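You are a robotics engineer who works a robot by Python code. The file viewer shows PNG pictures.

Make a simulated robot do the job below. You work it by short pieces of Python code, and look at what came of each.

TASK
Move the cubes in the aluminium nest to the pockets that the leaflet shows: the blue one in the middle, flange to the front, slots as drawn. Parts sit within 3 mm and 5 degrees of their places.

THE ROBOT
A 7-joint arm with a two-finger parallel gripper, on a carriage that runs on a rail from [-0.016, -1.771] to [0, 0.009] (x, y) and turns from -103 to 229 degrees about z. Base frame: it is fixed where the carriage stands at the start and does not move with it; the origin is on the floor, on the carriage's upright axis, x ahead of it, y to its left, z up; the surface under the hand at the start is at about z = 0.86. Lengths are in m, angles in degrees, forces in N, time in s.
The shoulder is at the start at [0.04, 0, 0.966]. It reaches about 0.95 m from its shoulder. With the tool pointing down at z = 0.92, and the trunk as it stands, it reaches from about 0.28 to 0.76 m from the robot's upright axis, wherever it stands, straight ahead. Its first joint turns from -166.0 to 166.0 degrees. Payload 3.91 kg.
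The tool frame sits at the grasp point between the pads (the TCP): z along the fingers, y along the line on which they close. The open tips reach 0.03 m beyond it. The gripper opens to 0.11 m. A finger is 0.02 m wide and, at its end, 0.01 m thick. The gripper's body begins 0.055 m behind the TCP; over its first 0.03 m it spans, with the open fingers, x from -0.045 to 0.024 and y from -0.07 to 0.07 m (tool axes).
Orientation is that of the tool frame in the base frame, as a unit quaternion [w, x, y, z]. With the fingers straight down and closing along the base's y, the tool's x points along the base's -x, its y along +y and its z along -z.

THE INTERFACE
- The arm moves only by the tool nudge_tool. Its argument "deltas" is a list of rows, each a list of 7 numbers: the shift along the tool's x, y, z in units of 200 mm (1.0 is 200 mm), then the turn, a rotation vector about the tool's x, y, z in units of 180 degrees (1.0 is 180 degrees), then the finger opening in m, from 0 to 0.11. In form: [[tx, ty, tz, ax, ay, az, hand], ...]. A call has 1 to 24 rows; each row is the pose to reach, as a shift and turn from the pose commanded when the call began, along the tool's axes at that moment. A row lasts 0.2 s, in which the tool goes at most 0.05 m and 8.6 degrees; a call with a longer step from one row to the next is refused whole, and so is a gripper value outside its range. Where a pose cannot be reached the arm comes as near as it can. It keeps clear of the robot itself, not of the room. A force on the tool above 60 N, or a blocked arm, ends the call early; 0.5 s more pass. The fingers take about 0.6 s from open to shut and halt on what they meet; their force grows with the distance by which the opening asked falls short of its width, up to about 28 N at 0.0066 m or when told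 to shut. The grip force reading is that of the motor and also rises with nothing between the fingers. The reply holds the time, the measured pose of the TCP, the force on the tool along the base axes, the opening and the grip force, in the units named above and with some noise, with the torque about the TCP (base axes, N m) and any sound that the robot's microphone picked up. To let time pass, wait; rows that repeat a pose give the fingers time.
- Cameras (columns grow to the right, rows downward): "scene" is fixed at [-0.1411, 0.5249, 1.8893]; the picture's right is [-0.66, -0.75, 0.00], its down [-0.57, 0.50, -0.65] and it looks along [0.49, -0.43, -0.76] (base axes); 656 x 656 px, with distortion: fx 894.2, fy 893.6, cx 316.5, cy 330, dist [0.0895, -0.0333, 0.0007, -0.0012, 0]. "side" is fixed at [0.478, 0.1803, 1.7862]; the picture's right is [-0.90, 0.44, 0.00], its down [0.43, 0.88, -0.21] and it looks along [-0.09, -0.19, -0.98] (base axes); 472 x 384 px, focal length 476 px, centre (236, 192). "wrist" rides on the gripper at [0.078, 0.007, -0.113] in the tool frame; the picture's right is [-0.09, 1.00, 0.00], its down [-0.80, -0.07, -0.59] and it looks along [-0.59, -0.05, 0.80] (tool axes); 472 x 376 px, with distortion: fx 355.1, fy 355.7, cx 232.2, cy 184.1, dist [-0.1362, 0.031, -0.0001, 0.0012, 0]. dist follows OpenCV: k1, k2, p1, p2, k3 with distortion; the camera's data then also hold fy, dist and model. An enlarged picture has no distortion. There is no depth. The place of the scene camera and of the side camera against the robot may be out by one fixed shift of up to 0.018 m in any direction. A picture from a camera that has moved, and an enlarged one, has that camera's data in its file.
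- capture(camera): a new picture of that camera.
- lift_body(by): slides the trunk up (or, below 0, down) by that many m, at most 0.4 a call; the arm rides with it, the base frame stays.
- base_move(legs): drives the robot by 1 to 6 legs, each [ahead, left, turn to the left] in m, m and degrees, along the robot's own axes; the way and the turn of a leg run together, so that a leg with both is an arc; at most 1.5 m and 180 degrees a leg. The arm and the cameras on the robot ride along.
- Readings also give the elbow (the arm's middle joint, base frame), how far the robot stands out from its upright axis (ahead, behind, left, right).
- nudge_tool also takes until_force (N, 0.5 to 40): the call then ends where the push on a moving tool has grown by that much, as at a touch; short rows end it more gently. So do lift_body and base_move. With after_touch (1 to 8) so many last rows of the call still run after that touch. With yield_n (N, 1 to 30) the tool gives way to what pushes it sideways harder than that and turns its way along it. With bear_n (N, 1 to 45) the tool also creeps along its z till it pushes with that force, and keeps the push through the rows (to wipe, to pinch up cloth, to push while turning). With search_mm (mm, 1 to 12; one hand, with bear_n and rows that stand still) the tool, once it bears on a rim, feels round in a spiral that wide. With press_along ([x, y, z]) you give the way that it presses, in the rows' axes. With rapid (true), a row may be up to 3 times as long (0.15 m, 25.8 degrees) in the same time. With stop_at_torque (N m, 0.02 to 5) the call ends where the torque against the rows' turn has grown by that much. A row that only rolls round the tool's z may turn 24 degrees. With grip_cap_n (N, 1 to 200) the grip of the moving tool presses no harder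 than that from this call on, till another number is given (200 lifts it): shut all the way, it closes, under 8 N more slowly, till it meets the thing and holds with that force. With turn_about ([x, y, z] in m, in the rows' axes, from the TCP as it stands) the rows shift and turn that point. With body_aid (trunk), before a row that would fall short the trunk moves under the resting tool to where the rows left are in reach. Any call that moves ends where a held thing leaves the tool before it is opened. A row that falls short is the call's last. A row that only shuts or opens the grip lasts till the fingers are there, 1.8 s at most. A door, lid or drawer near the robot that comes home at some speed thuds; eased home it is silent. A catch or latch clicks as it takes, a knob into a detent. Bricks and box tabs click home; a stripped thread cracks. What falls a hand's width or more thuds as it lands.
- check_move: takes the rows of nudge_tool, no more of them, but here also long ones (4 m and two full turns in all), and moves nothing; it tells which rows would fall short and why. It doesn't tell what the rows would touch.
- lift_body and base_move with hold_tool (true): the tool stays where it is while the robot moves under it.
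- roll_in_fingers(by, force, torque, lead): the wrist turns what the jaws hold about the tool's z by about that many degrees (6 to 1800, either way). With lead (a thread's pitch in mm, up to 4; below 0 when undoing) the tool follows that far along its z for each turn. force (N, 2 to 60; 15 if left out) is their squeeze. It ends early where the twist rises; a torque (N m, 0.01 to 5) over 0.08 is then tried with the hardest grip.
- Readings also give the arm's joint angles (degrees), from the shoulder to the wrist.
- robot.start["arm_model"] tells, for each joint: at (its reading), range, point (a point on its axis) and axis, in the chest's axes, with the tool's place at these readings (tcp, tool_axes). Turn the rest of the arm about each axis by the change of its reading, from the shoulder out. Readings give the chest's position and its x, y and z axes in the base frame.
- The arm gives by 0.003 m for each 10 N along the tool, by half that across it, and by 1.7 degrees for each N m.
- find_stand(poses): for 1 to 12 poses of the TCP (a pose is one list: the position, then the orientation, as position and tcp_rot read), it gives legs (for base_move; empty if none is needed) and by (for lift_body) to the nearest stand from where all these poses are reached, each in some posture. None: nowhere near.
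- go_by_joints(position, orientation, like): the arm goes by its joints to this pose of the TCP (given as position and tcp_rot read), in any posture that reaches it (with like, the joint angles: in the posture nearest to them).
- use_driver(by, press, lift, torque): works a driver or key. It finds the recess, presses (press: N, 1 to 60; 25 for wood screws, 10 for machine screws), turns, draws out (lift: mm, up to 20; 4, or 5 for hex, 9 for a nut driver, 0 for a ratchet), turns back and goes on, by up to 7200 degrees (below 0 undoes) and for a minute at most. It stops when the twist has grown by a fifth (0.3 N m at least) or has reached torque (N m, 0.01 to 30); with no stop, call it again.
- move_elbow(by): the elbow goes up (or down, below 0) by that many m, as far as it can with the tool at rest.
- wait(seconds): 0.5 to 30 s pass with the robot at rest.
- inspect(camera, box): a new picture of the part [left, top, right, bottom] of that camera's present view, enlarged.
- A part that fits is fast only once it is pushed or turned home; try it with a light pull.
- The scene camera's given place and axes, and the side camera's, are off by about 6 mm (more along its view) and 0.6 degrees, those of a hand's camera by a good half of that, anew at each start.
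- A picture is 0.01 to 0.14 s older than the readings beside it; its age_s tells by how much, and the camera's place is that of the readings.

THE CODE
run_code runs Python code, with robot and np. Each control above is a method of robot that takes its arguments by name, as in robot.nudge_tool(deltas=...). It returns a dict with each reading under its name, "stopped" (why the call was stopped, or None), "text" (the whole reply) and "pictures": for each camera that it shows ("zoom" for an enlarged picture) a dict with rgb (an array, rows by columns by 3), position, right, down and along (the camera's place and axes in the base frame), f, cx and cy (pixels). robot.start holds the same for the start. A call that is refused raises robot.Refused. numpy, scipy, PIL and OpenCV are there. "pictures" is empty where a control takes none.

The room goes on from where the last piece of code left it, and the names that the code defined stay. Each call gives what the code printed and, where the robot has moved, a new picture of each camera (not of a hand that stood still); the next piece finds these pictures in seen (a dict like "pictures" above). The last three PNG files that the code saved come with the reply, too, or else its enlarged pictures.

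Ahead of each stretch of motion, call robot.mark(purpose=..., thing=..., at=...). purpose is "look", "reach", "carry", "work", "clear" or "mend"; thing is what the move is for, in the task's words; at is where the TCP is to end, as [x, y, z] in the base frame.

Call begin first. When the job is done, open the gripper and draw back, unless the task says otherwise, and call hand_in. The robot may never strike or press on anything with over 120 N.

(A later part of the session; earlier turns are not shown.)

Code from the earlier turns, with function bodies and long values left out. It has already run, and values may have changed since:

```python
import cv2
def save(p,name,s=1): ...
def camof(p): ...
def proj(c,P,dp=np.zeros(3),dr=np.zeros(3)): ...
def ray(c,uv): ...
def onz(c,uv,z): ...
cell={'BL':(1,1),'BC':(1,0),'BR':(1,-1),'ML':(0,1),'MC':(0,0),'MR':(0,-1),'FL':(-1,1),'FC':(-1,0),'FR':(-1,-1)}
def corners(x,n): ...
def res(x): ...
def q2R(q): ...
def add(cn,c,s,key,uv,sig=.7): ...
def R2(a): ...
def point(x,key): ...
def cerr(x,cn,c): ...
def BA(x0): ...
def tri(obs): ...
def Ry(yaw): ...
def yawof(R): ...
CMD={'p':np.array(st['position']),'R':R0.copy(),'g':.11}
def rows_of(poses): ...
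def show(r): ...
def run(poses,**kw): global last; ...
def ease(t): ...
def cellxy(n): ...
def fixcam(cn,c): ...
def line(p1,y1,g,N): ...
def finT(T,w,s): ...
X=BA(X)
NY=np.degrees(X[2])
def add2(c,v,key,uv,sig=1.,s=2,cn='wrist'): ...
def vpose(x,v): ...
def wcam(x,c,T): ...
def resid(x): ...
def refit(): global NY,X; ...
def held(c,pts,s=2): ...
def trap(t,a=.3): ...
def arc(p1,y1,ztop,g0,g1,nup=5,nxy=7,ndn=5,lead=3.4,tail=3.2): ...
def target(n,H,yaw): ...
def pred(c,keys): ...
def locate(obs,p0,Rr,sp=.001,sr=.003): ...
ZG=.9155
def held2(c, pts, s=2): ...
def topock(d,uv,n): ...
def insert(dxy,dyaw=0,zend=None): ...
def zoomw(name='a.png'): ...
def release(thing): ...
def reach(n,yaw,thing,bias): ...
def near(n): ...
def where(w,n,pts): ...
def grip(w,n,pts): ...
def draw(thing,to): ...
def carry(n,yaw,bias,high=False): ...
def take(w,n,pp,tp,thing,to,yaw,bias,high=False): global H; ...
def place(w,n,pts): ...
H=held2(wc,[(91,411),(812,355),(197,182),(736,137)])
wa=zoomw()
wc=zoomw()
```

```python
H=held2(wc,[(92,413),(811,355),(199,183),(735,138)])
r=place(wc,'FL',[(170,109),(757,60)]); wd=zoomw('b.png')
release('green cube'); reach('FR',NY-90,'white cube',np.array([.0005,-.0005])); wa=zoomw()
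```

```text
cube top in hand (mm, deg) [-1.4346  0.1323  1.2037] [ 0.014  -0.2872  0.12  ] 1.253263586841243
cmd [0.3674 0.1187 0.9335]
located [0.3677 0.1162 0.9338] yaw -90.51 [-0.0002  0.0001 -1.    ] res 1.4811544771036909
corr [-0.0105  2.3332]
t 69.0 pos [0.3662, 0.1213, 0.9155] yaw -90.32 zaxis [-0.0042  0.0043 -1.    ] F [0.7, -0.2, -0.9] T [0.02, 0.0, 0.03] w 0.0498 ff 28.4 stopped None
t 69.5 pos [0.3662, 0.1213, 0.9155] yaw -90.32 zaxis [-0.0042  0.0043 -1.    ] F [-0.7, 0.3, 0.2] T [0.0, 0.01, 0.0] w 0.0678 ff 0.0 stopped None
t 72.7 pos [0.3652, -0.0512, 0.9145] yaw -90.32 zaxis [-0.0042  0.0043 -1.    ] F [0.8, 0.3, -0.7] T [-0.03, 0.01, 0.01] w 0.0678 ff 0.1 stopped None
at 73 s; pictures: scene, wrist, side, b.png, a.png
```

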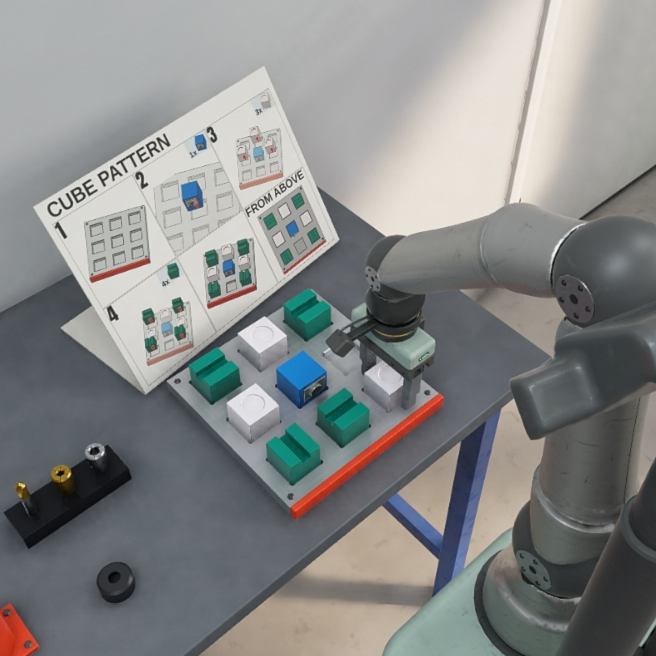

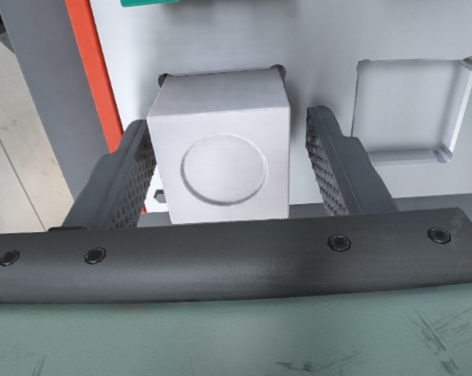

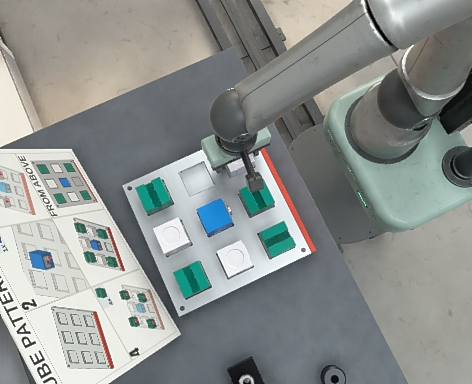

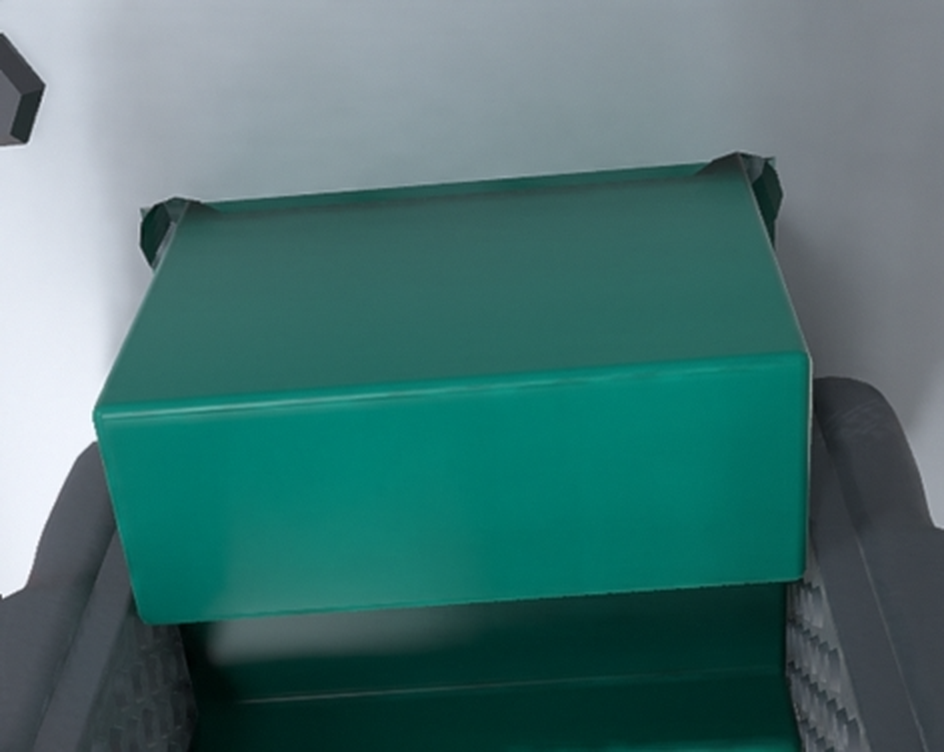

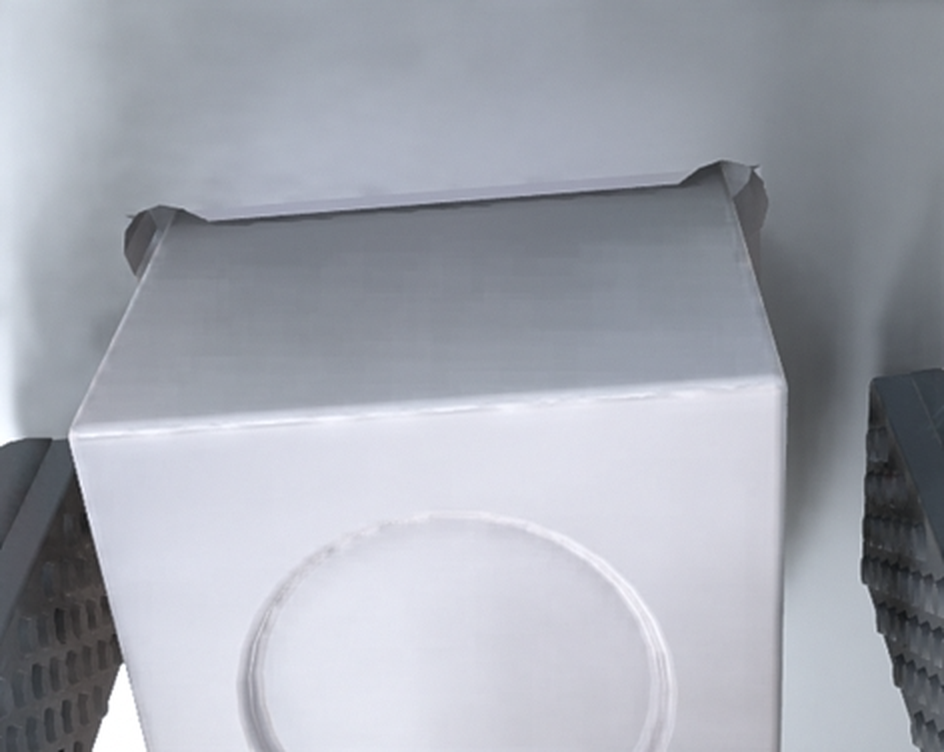

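```python
def draw(thing,to):
    p0=CMD['p'].copy(); y=yawof(CMD['R'])
    robot.mark(purpose='carry',thing=thing,at=[*map(float,cellxy(to)),ZG])
    return run([(p0+np.r_[0,0,dz],y,0.) for dz in (.0012,.004,.008,.0125,.017)],until_force=10)
take(wa,'FR',[(123,215),(760,164)],[(68,433),(787,380)],'white cube','MR',NY-90.05,[.0009,-.0008]); wc=zoomw()
```

```text
cube top in hand (mm, deg) [-0.5597 -1.6394  2.3477] [ 0.0186 -0.     -0.0403] 0.17587849139096637
cmd [ 0.3659 -0.0507  0.9155]
located [ 0.3681 -0.0514  0.9156] yaw -90.47 [-0.0002  0.0002 -1.    ] res 1.1699043841226577
off [-1.7025  0.1313] corr [-1.7035  0.0149]
t 73.4 pos [0.3625, -0.0496, 0.9147] yaw -90.32 zaxis [-0.0042  0.0043 -1.    ] F [0.1, -0.2, -0.4] T [-0.01, 0.01, 0.0] w 0.0497 ff 27.6 stopped None
t 74.8 pos [0.3637, -0.0499, 0.9318] yaw -90.32 zaxis [-0.0042  0.0043 -1.    ] F [-0.1, -0.1, -1.1] T [0.03, 0.02, 0.02] w 0.0497 ff 27.4 stopped None
t 76.7 pos [0.4487, -0.0516, 0.9337] yaw -90.32 zaxis [-0.0014 -0.0014 -1.    ] F [0.8, 0.3, -2.0] T [0.02, -0.01, -0.01] w 0.0497 ff 28.1 stopped None
at 77 s; pictures: scene, wrist, side, a.png
```

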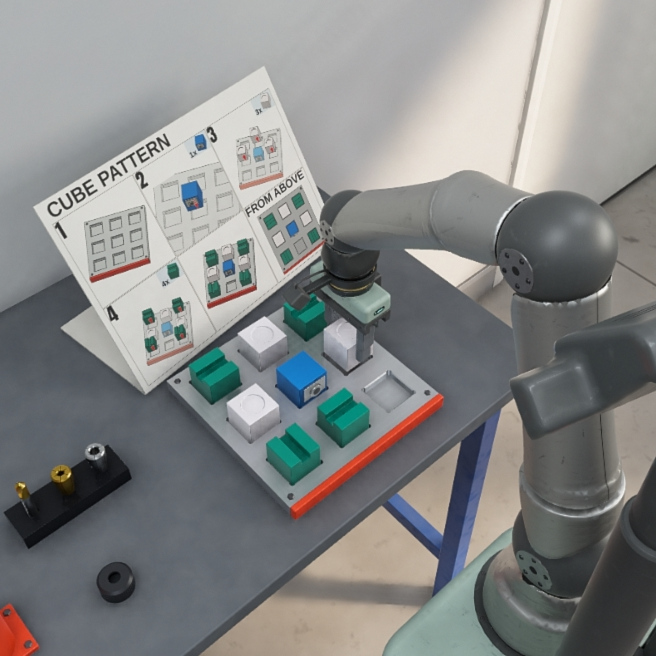

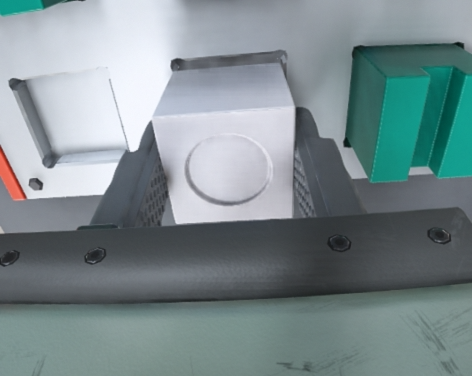

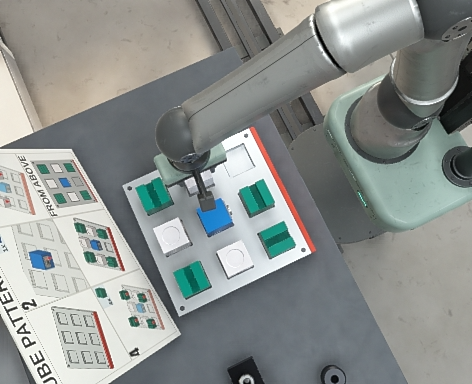

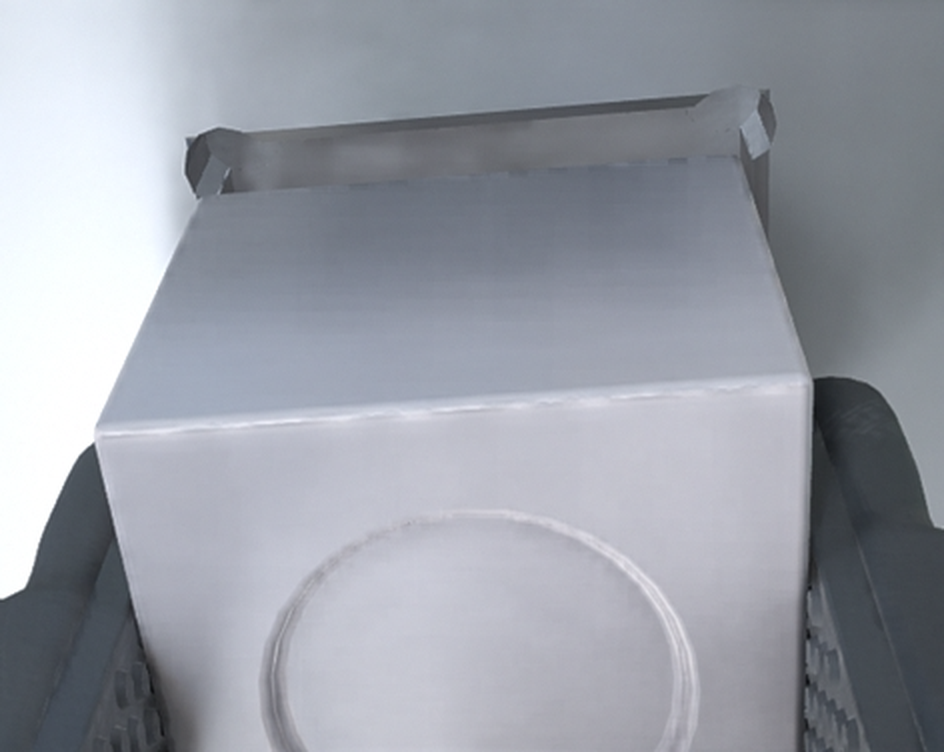

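```python
H=held2(wc,[(94,433),(813,377),(200,198),(736,154)])
r=place(wc,'MR',[(185,138),(769,89)]); wd=zoomw('b.png')
OPEN=.063
release('white cube'); reach('FC',NY-90,'green cube',np.array([.0012,-.001])); wa=zoomw()
```

```text
cube top in hand (mm, deg) [-0.2679  0.1402  2.0114] [-0.0043 -0.2642  0.0511] 1.1528911576141267
cmd [ 0.4509 -0.0518  0.9335]
located [ 0.4507 -0.053   0.9334] yaw -90.53 [-0.0001  0.0001 -1.    ] res 0.8719622927128785
corr [1.013  0.9151]
t 78.5 pos [0.4497, -0.0527, 0.9167] yaw -90.32 zaxis [-0.     -0.0028 -1.    ] F [-0.8, -0.3, -2.0] T [-0.02, 0.02, 0.0] w 0.0497 ff 27.9 stopped None
t 79.1 pos [0.4498, -0.0527, 0.9167] yaw -90.32 zaxis [-0.     -0.0028 -1.    ] F [0.0, -0.4, 0.5] T [0.0, -0.02, 0.01] w 0.0636 ff 0.0 stopped None
t 82.0 pos [0.3631, 0.0342, 0.9166] yaw -90.32 zaxis [-0.0014 -0.0014 -1.    ] F [0.8, -0.4, 0.2] T [-0.02, -0.01, -0.01] w 0.0636 ff 0.1 stopped None
at 82 s; pictures: scene, wrist, side, b.png, a.png
```

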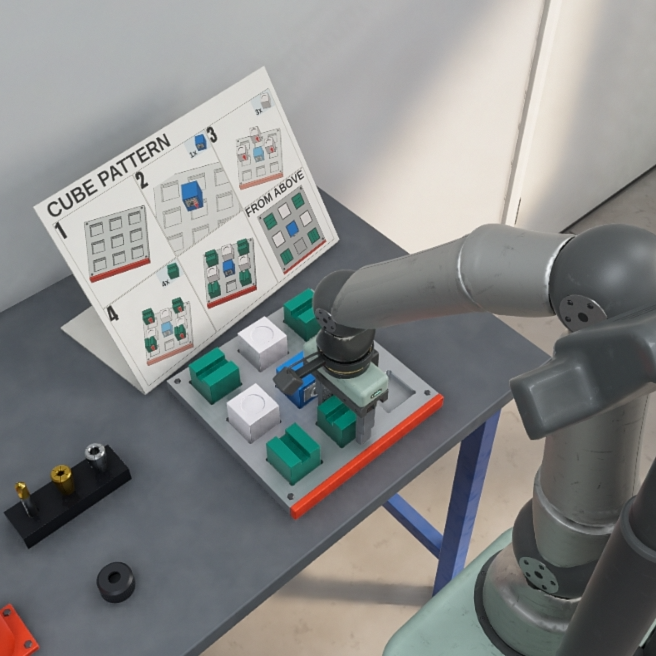

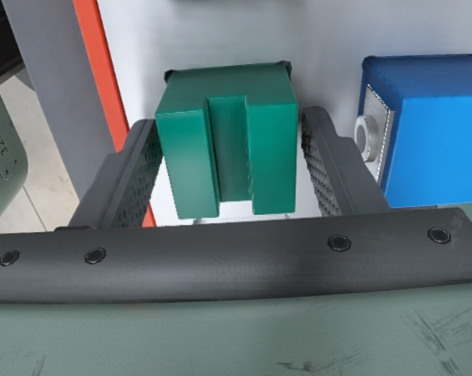

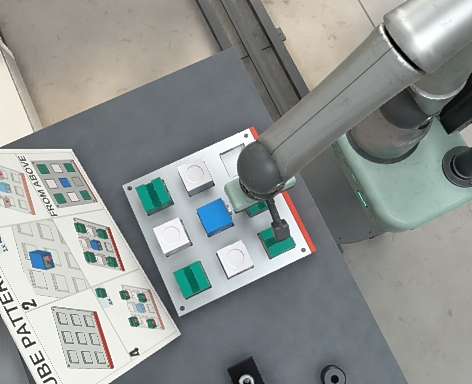

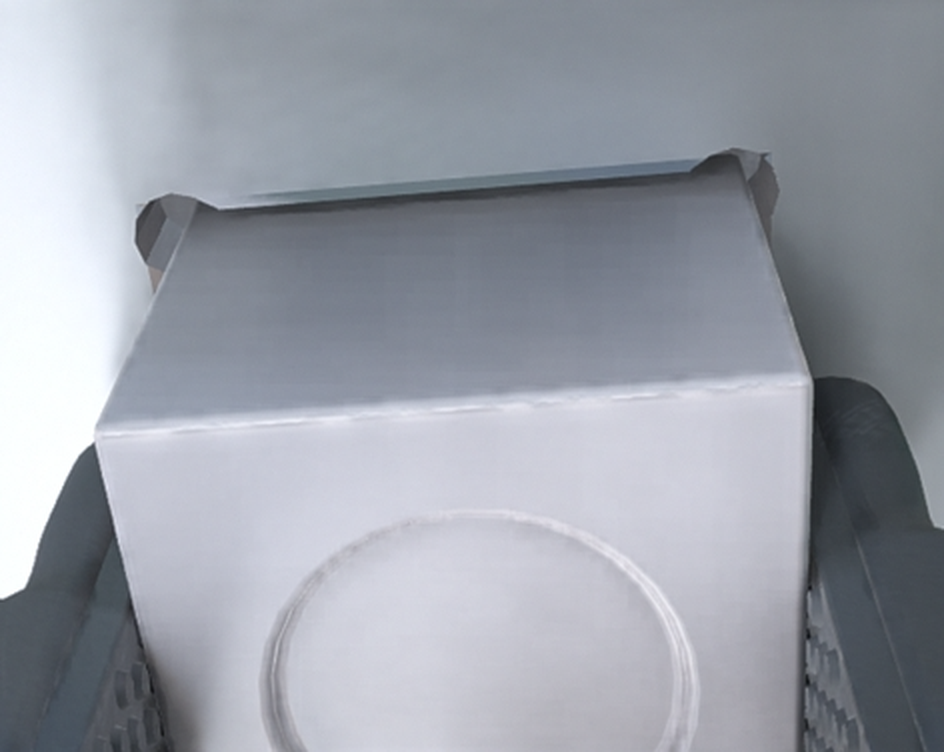

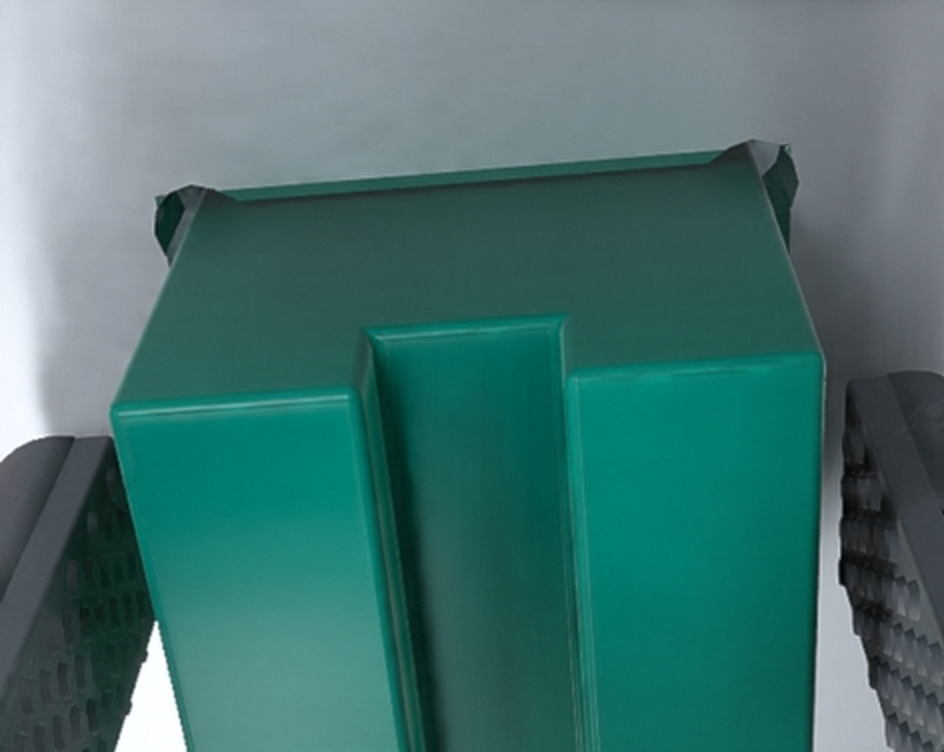

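```python
take(wa,'FC',[(154,197),(791,144)],[(109,409),(826,354)],'green cube','FR',NY-.05,[.0012,-.0006]); wc=zoomw()
```

```text
cube top in hand (mm, deg) [-1.4986  1.1697  0.8907] [-0.009  -0.      0.0203] 0.08848576816730393
cmd [0.3659 0.0353 0.9155]
located [0.3661 0.033  0.9164] yaw -90.51 [-0.      0.0003 -1.    ] res 2.2796162790295855
off [1.048  1.2323] corr [ 1.0371 -0.0091]
t 82.8 pos [0.3644, 0.0348, 0.9162] yaw -90.32 zaxis [-0.     -0.0028 -1.    ] F [0.9, -0.3, -0.1] T [-0.02, 0.03, 0.03] w 0.0498 ff 27.8 stopped None
t 84.3 pos [0.3645, 0.0349, 0.932] yaw -90.32 zaxis [-0.     -0.0028 -1.    ] F [0.0, 0.3, -0.1] T [0.03, -0.02, 0.02] w 0.0498 ff 27.9 stopped None
t 87.7 pos [0.3637, -0.0518, 0.9332] yaw -0.57 zaxis [-0.004  0.002 -1.   ] F [-0.8, -0.5, -1.9] T [0.02, 0.02, 0.02] w 0.0498 ff 27.8 stopped None
at 88 s; pictures: scene, wrist, side, a.png
```

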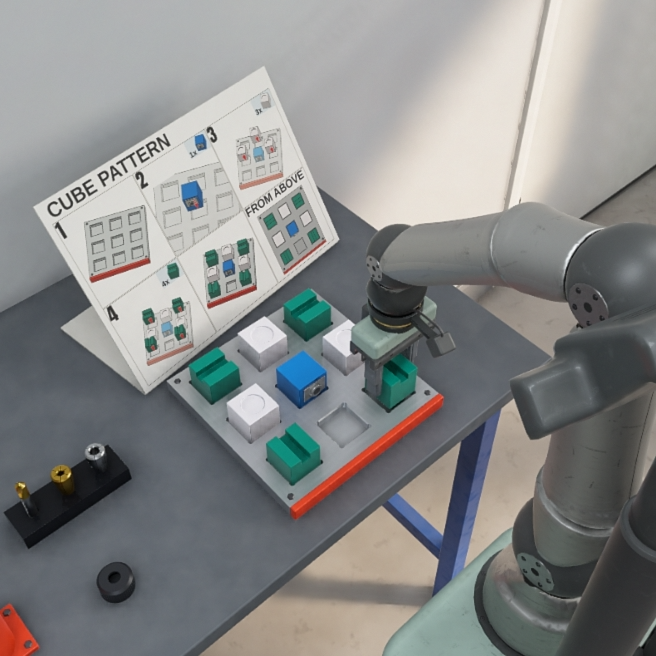

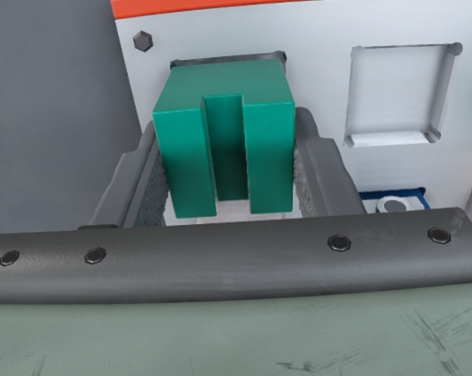

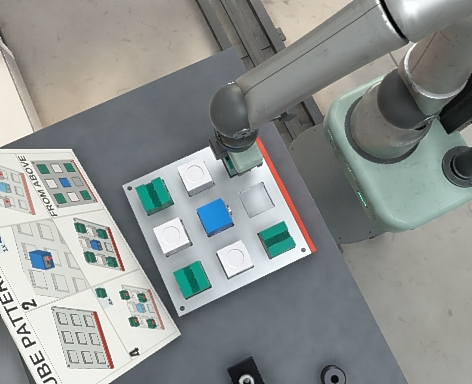

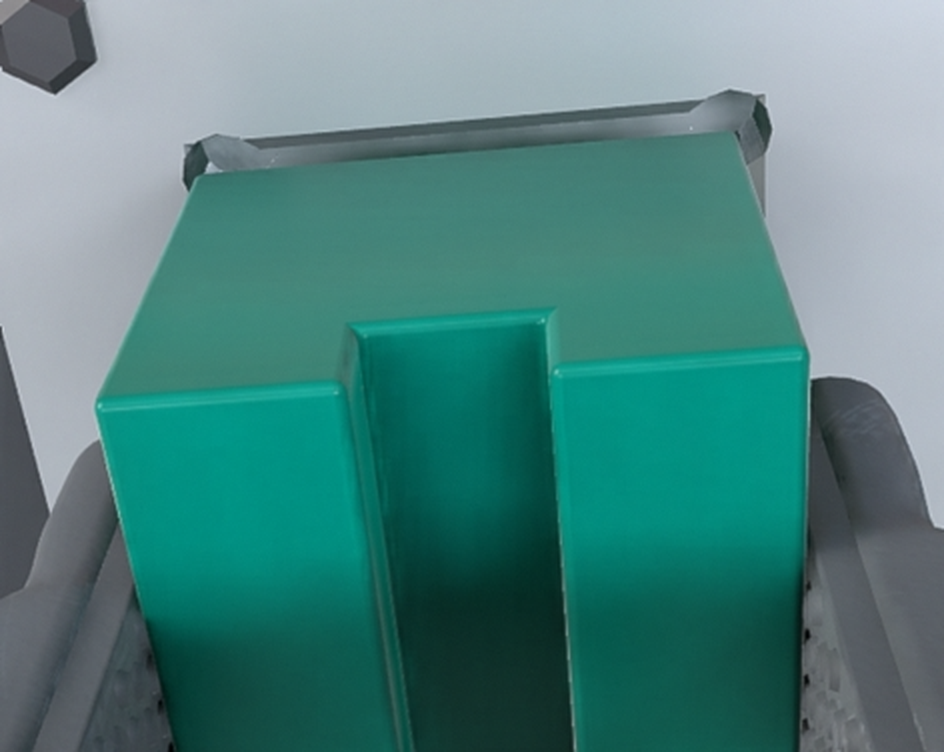

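```python
H=held2(wc,[(94,404),(811,349),(199,176),(735,132)])
p,R=where(wc,'FR',[(183,144),(766,94)]); e=target('FR',H,yawof(R))-p[:2]; print(e*1e3)
r=insert(e*.9,zend=ZG+.0002); wd=zoomw('c.png')
assert not r['stopped'] and r['position'][2]<.9185 and r['contact_force'][2]<7
OPEN=.07; release('green cube')
p0=CMD['p'].copy(); p1=np.array([.38,-.12,1.10]); N=10
robot.mark(purpose='clear',thing='green cube',at=p1.tolist())
r=run([(np.r_[p0[:2]+(p1-p0)[:2]*ease(max(0,(t-.35)/.65)),p0[2]+(p1-p0)[2]*ease(t)],NY,OPEN+(.11-OPEN)*max(0,(t-.4)/.6)*.999) for t in np.arange(1,N+1)/N])
fs=robot.inspect(camera='scene',box=[155,260,455,530])['pictures']['zoom']; save(fs,'a.png',1.5)
fd=robot.inspect(camera='side',box=[110,120,330,320])['pictures']['zoom']; save(fd,'b.png',2)
```

```text
cube top in hand (mm, deg) [-1.7356  0.153   0.5934] [-0.0017 -0.1999 -0.0032] 0.8724148089237611
cmd [ 0.3667 -0.0508  0.9335]
located [ 0.3669 -0.0521  0.9334] yaw -0.56 [-0.0001 -0.0001 -1.    ] res 0.8020452215706781
[1.0522 0.7208]
t 89.3 pos [0.366, -0.0513, 0.9167] yaw -0.57 zaxis [-0.002  0.    -1.   ] F [1.2, -1.4, 1.7] T [-0.03, -0.15, -0.03] w 0.0498 ff 28.0 stopped None
t 89.9 pos [0.3645, -0.0501, 0.9144] yaw -0.46 zaxis [ 0.002 -0.    -1.   ] F [-0.5, -0.1, -0.4] T [-0.01, 0.04, 0.02] w 0.0698 ff 0.0 stopped None
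t 92.3 pos [0.3782, -0.1189, 1.1] yaw -0.57 zaxis [ 0.002  0.002 -1.   ] F [0.0, 0.4, 0.6] T [-0.01, -0.04, 0.04] w 0.1102 ff 0.1 stopped None
at 92 s; pictures: scene, wrist, side, c.png, a.png, b.png
```

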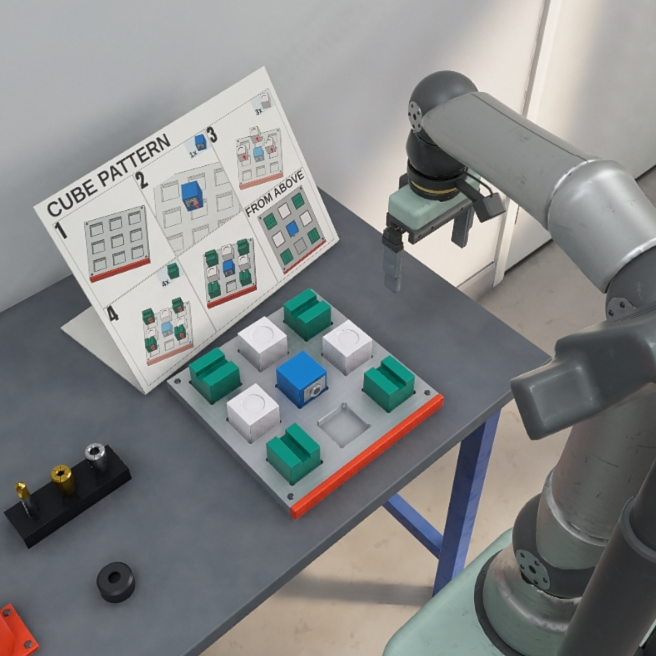

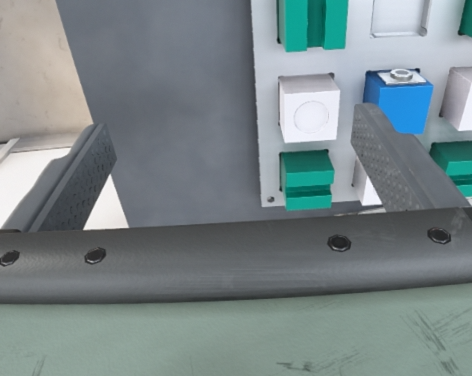

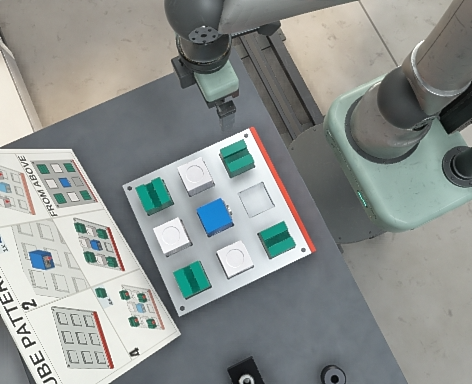

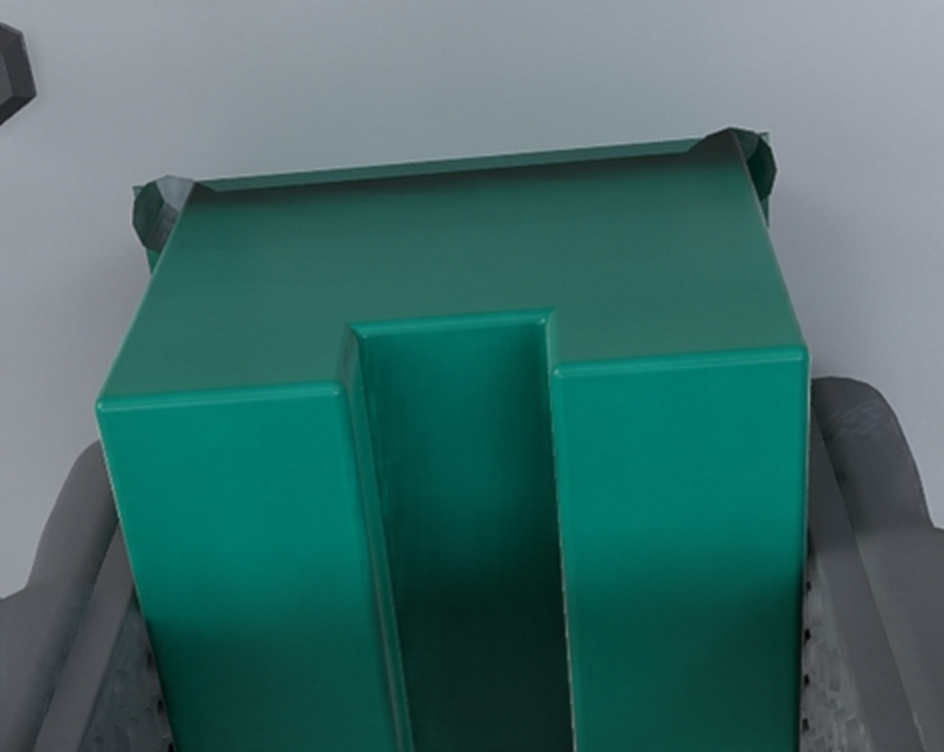

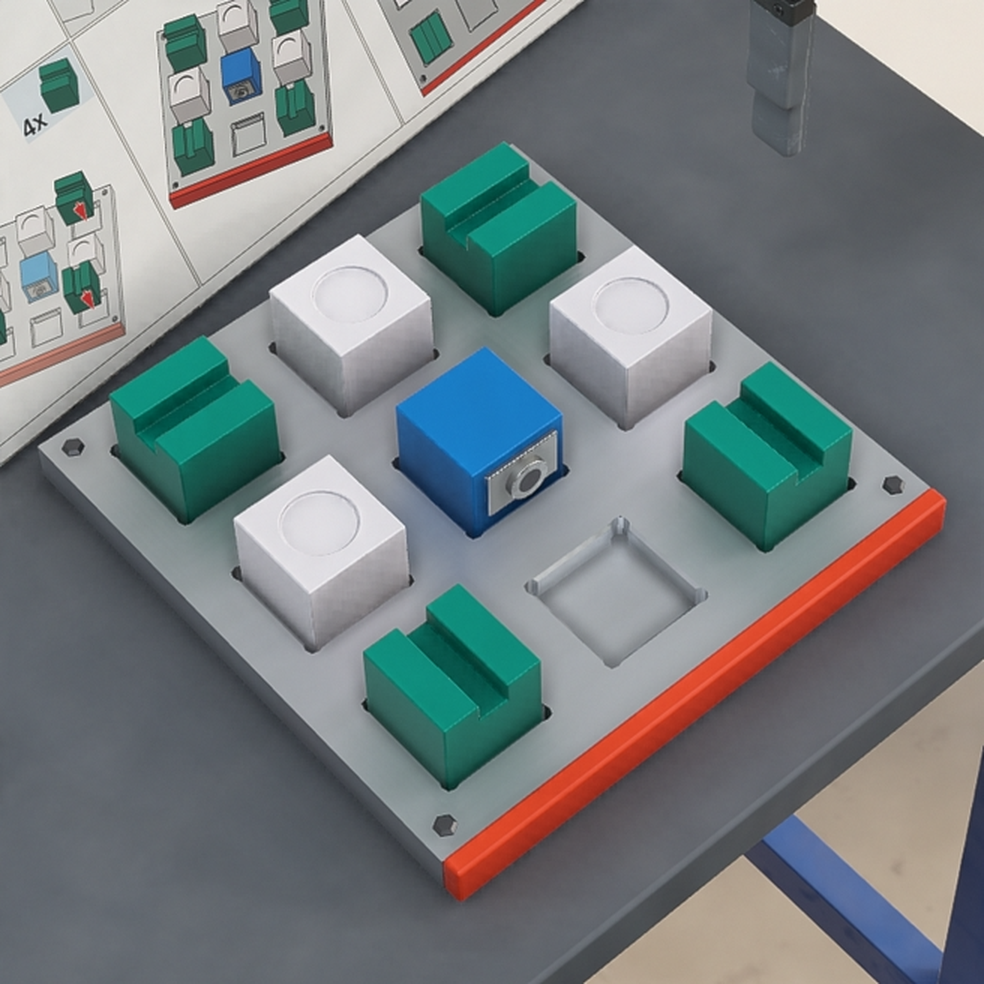

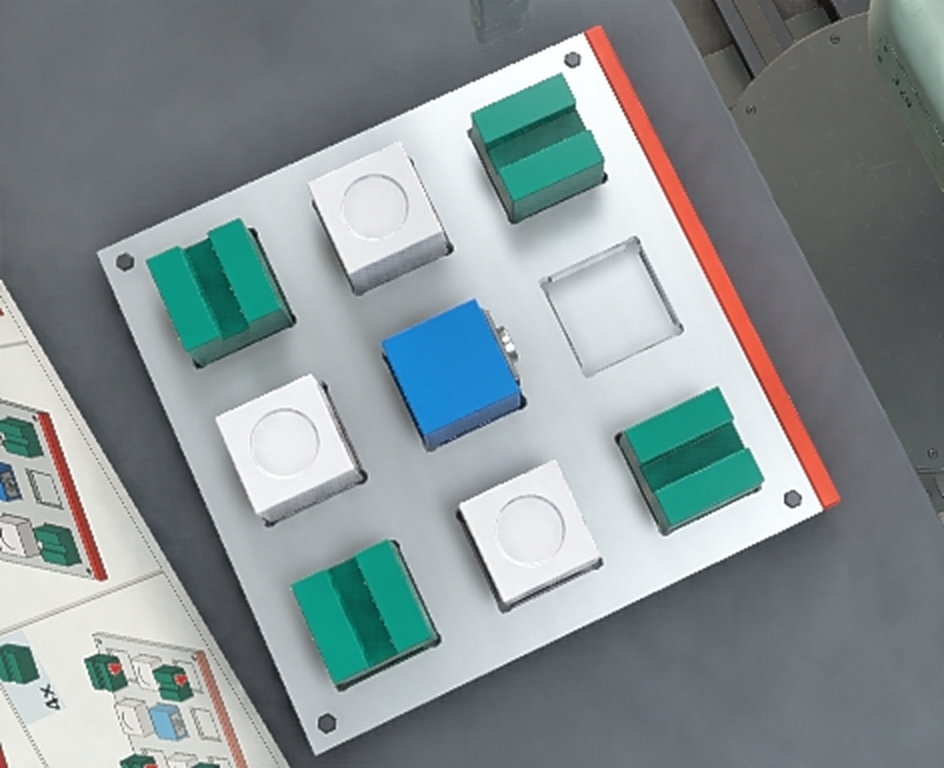

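```python
for cn,z,s,name in (('scene',fs,1.5,'a.png'),('side',fd,2,'b.png')):
    im=cv2.resize(z['rgb'],None,fx=s,fy=s,interpolation=cv2.INTER_CUBIC); c=fixcam(cn,z)
    for n in cell:
        if n=='FC': continue
        for k in range(4):
            u=(proj(c,point(X,('top',n,k)))[0]+.5)*s-.5; cv2.circle(im,(int(round(u[0])),int(round(u[1]))),6,(255,0,0),1)
    save(im,name)
save(robot.inspect(camera='scene',box=[195,165,340,315])['pictures']['zoom'],'c.png',1.3)
```

```text
at 92 s; pictures: a.png, b.png, c.png
```

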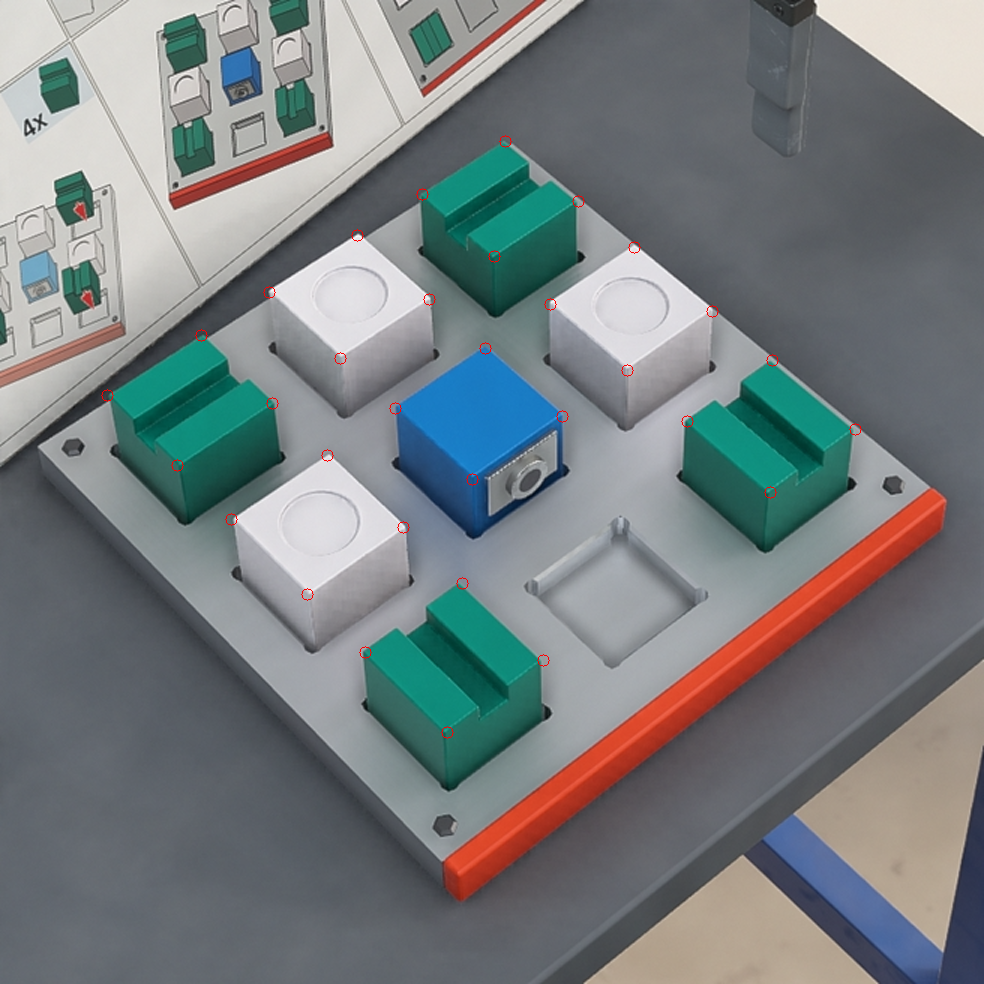

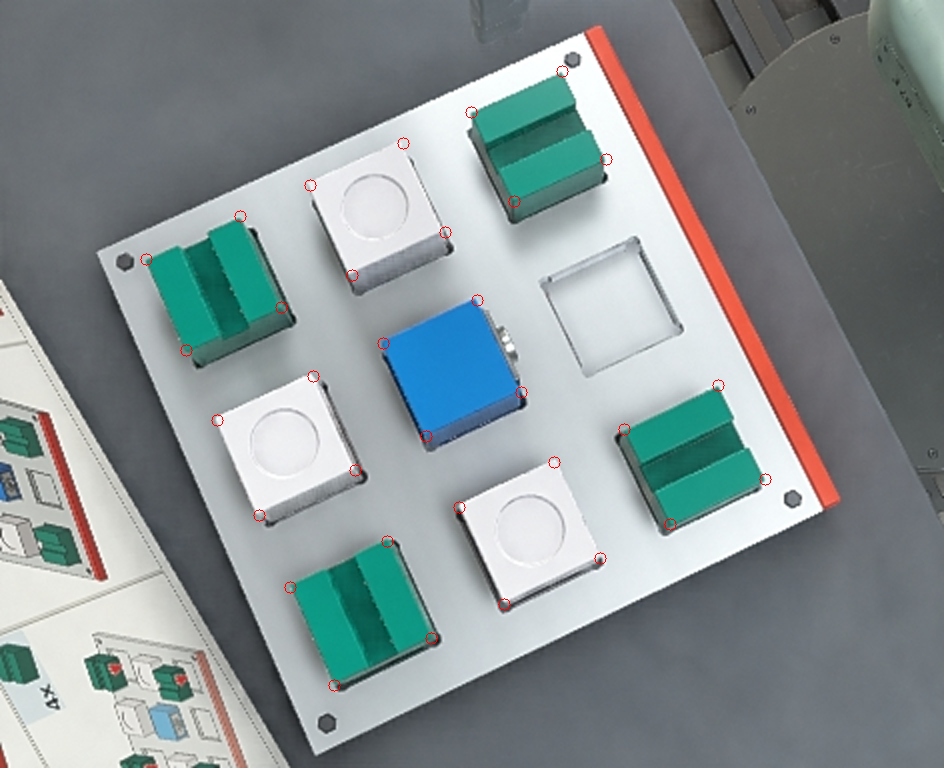

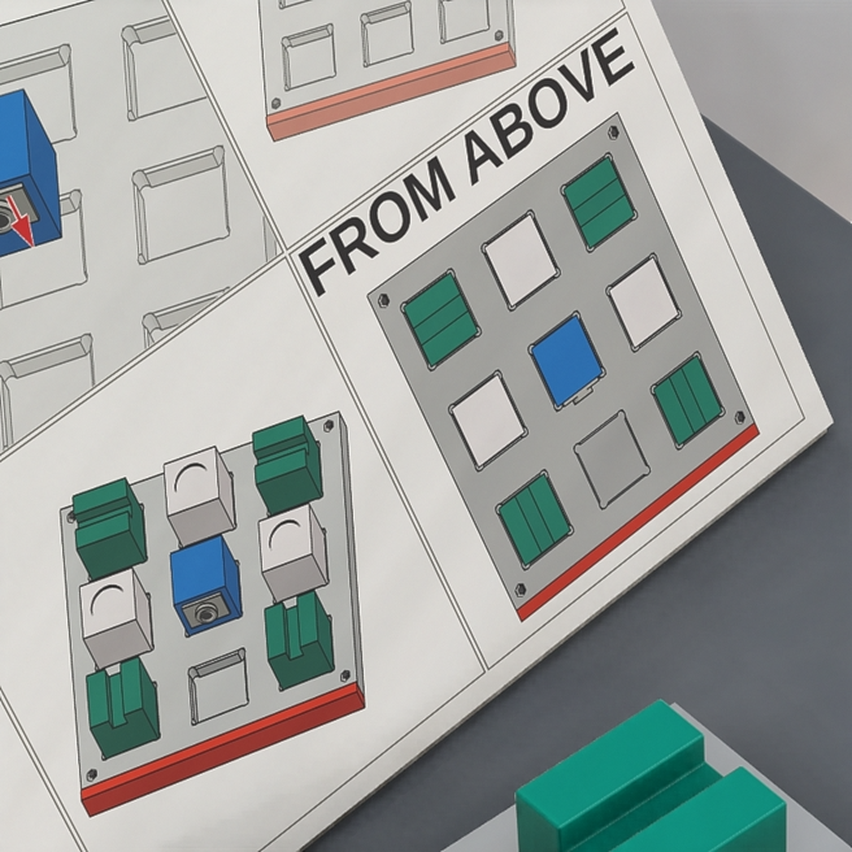

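Request:
hand_in()

```text
Handed in.
```

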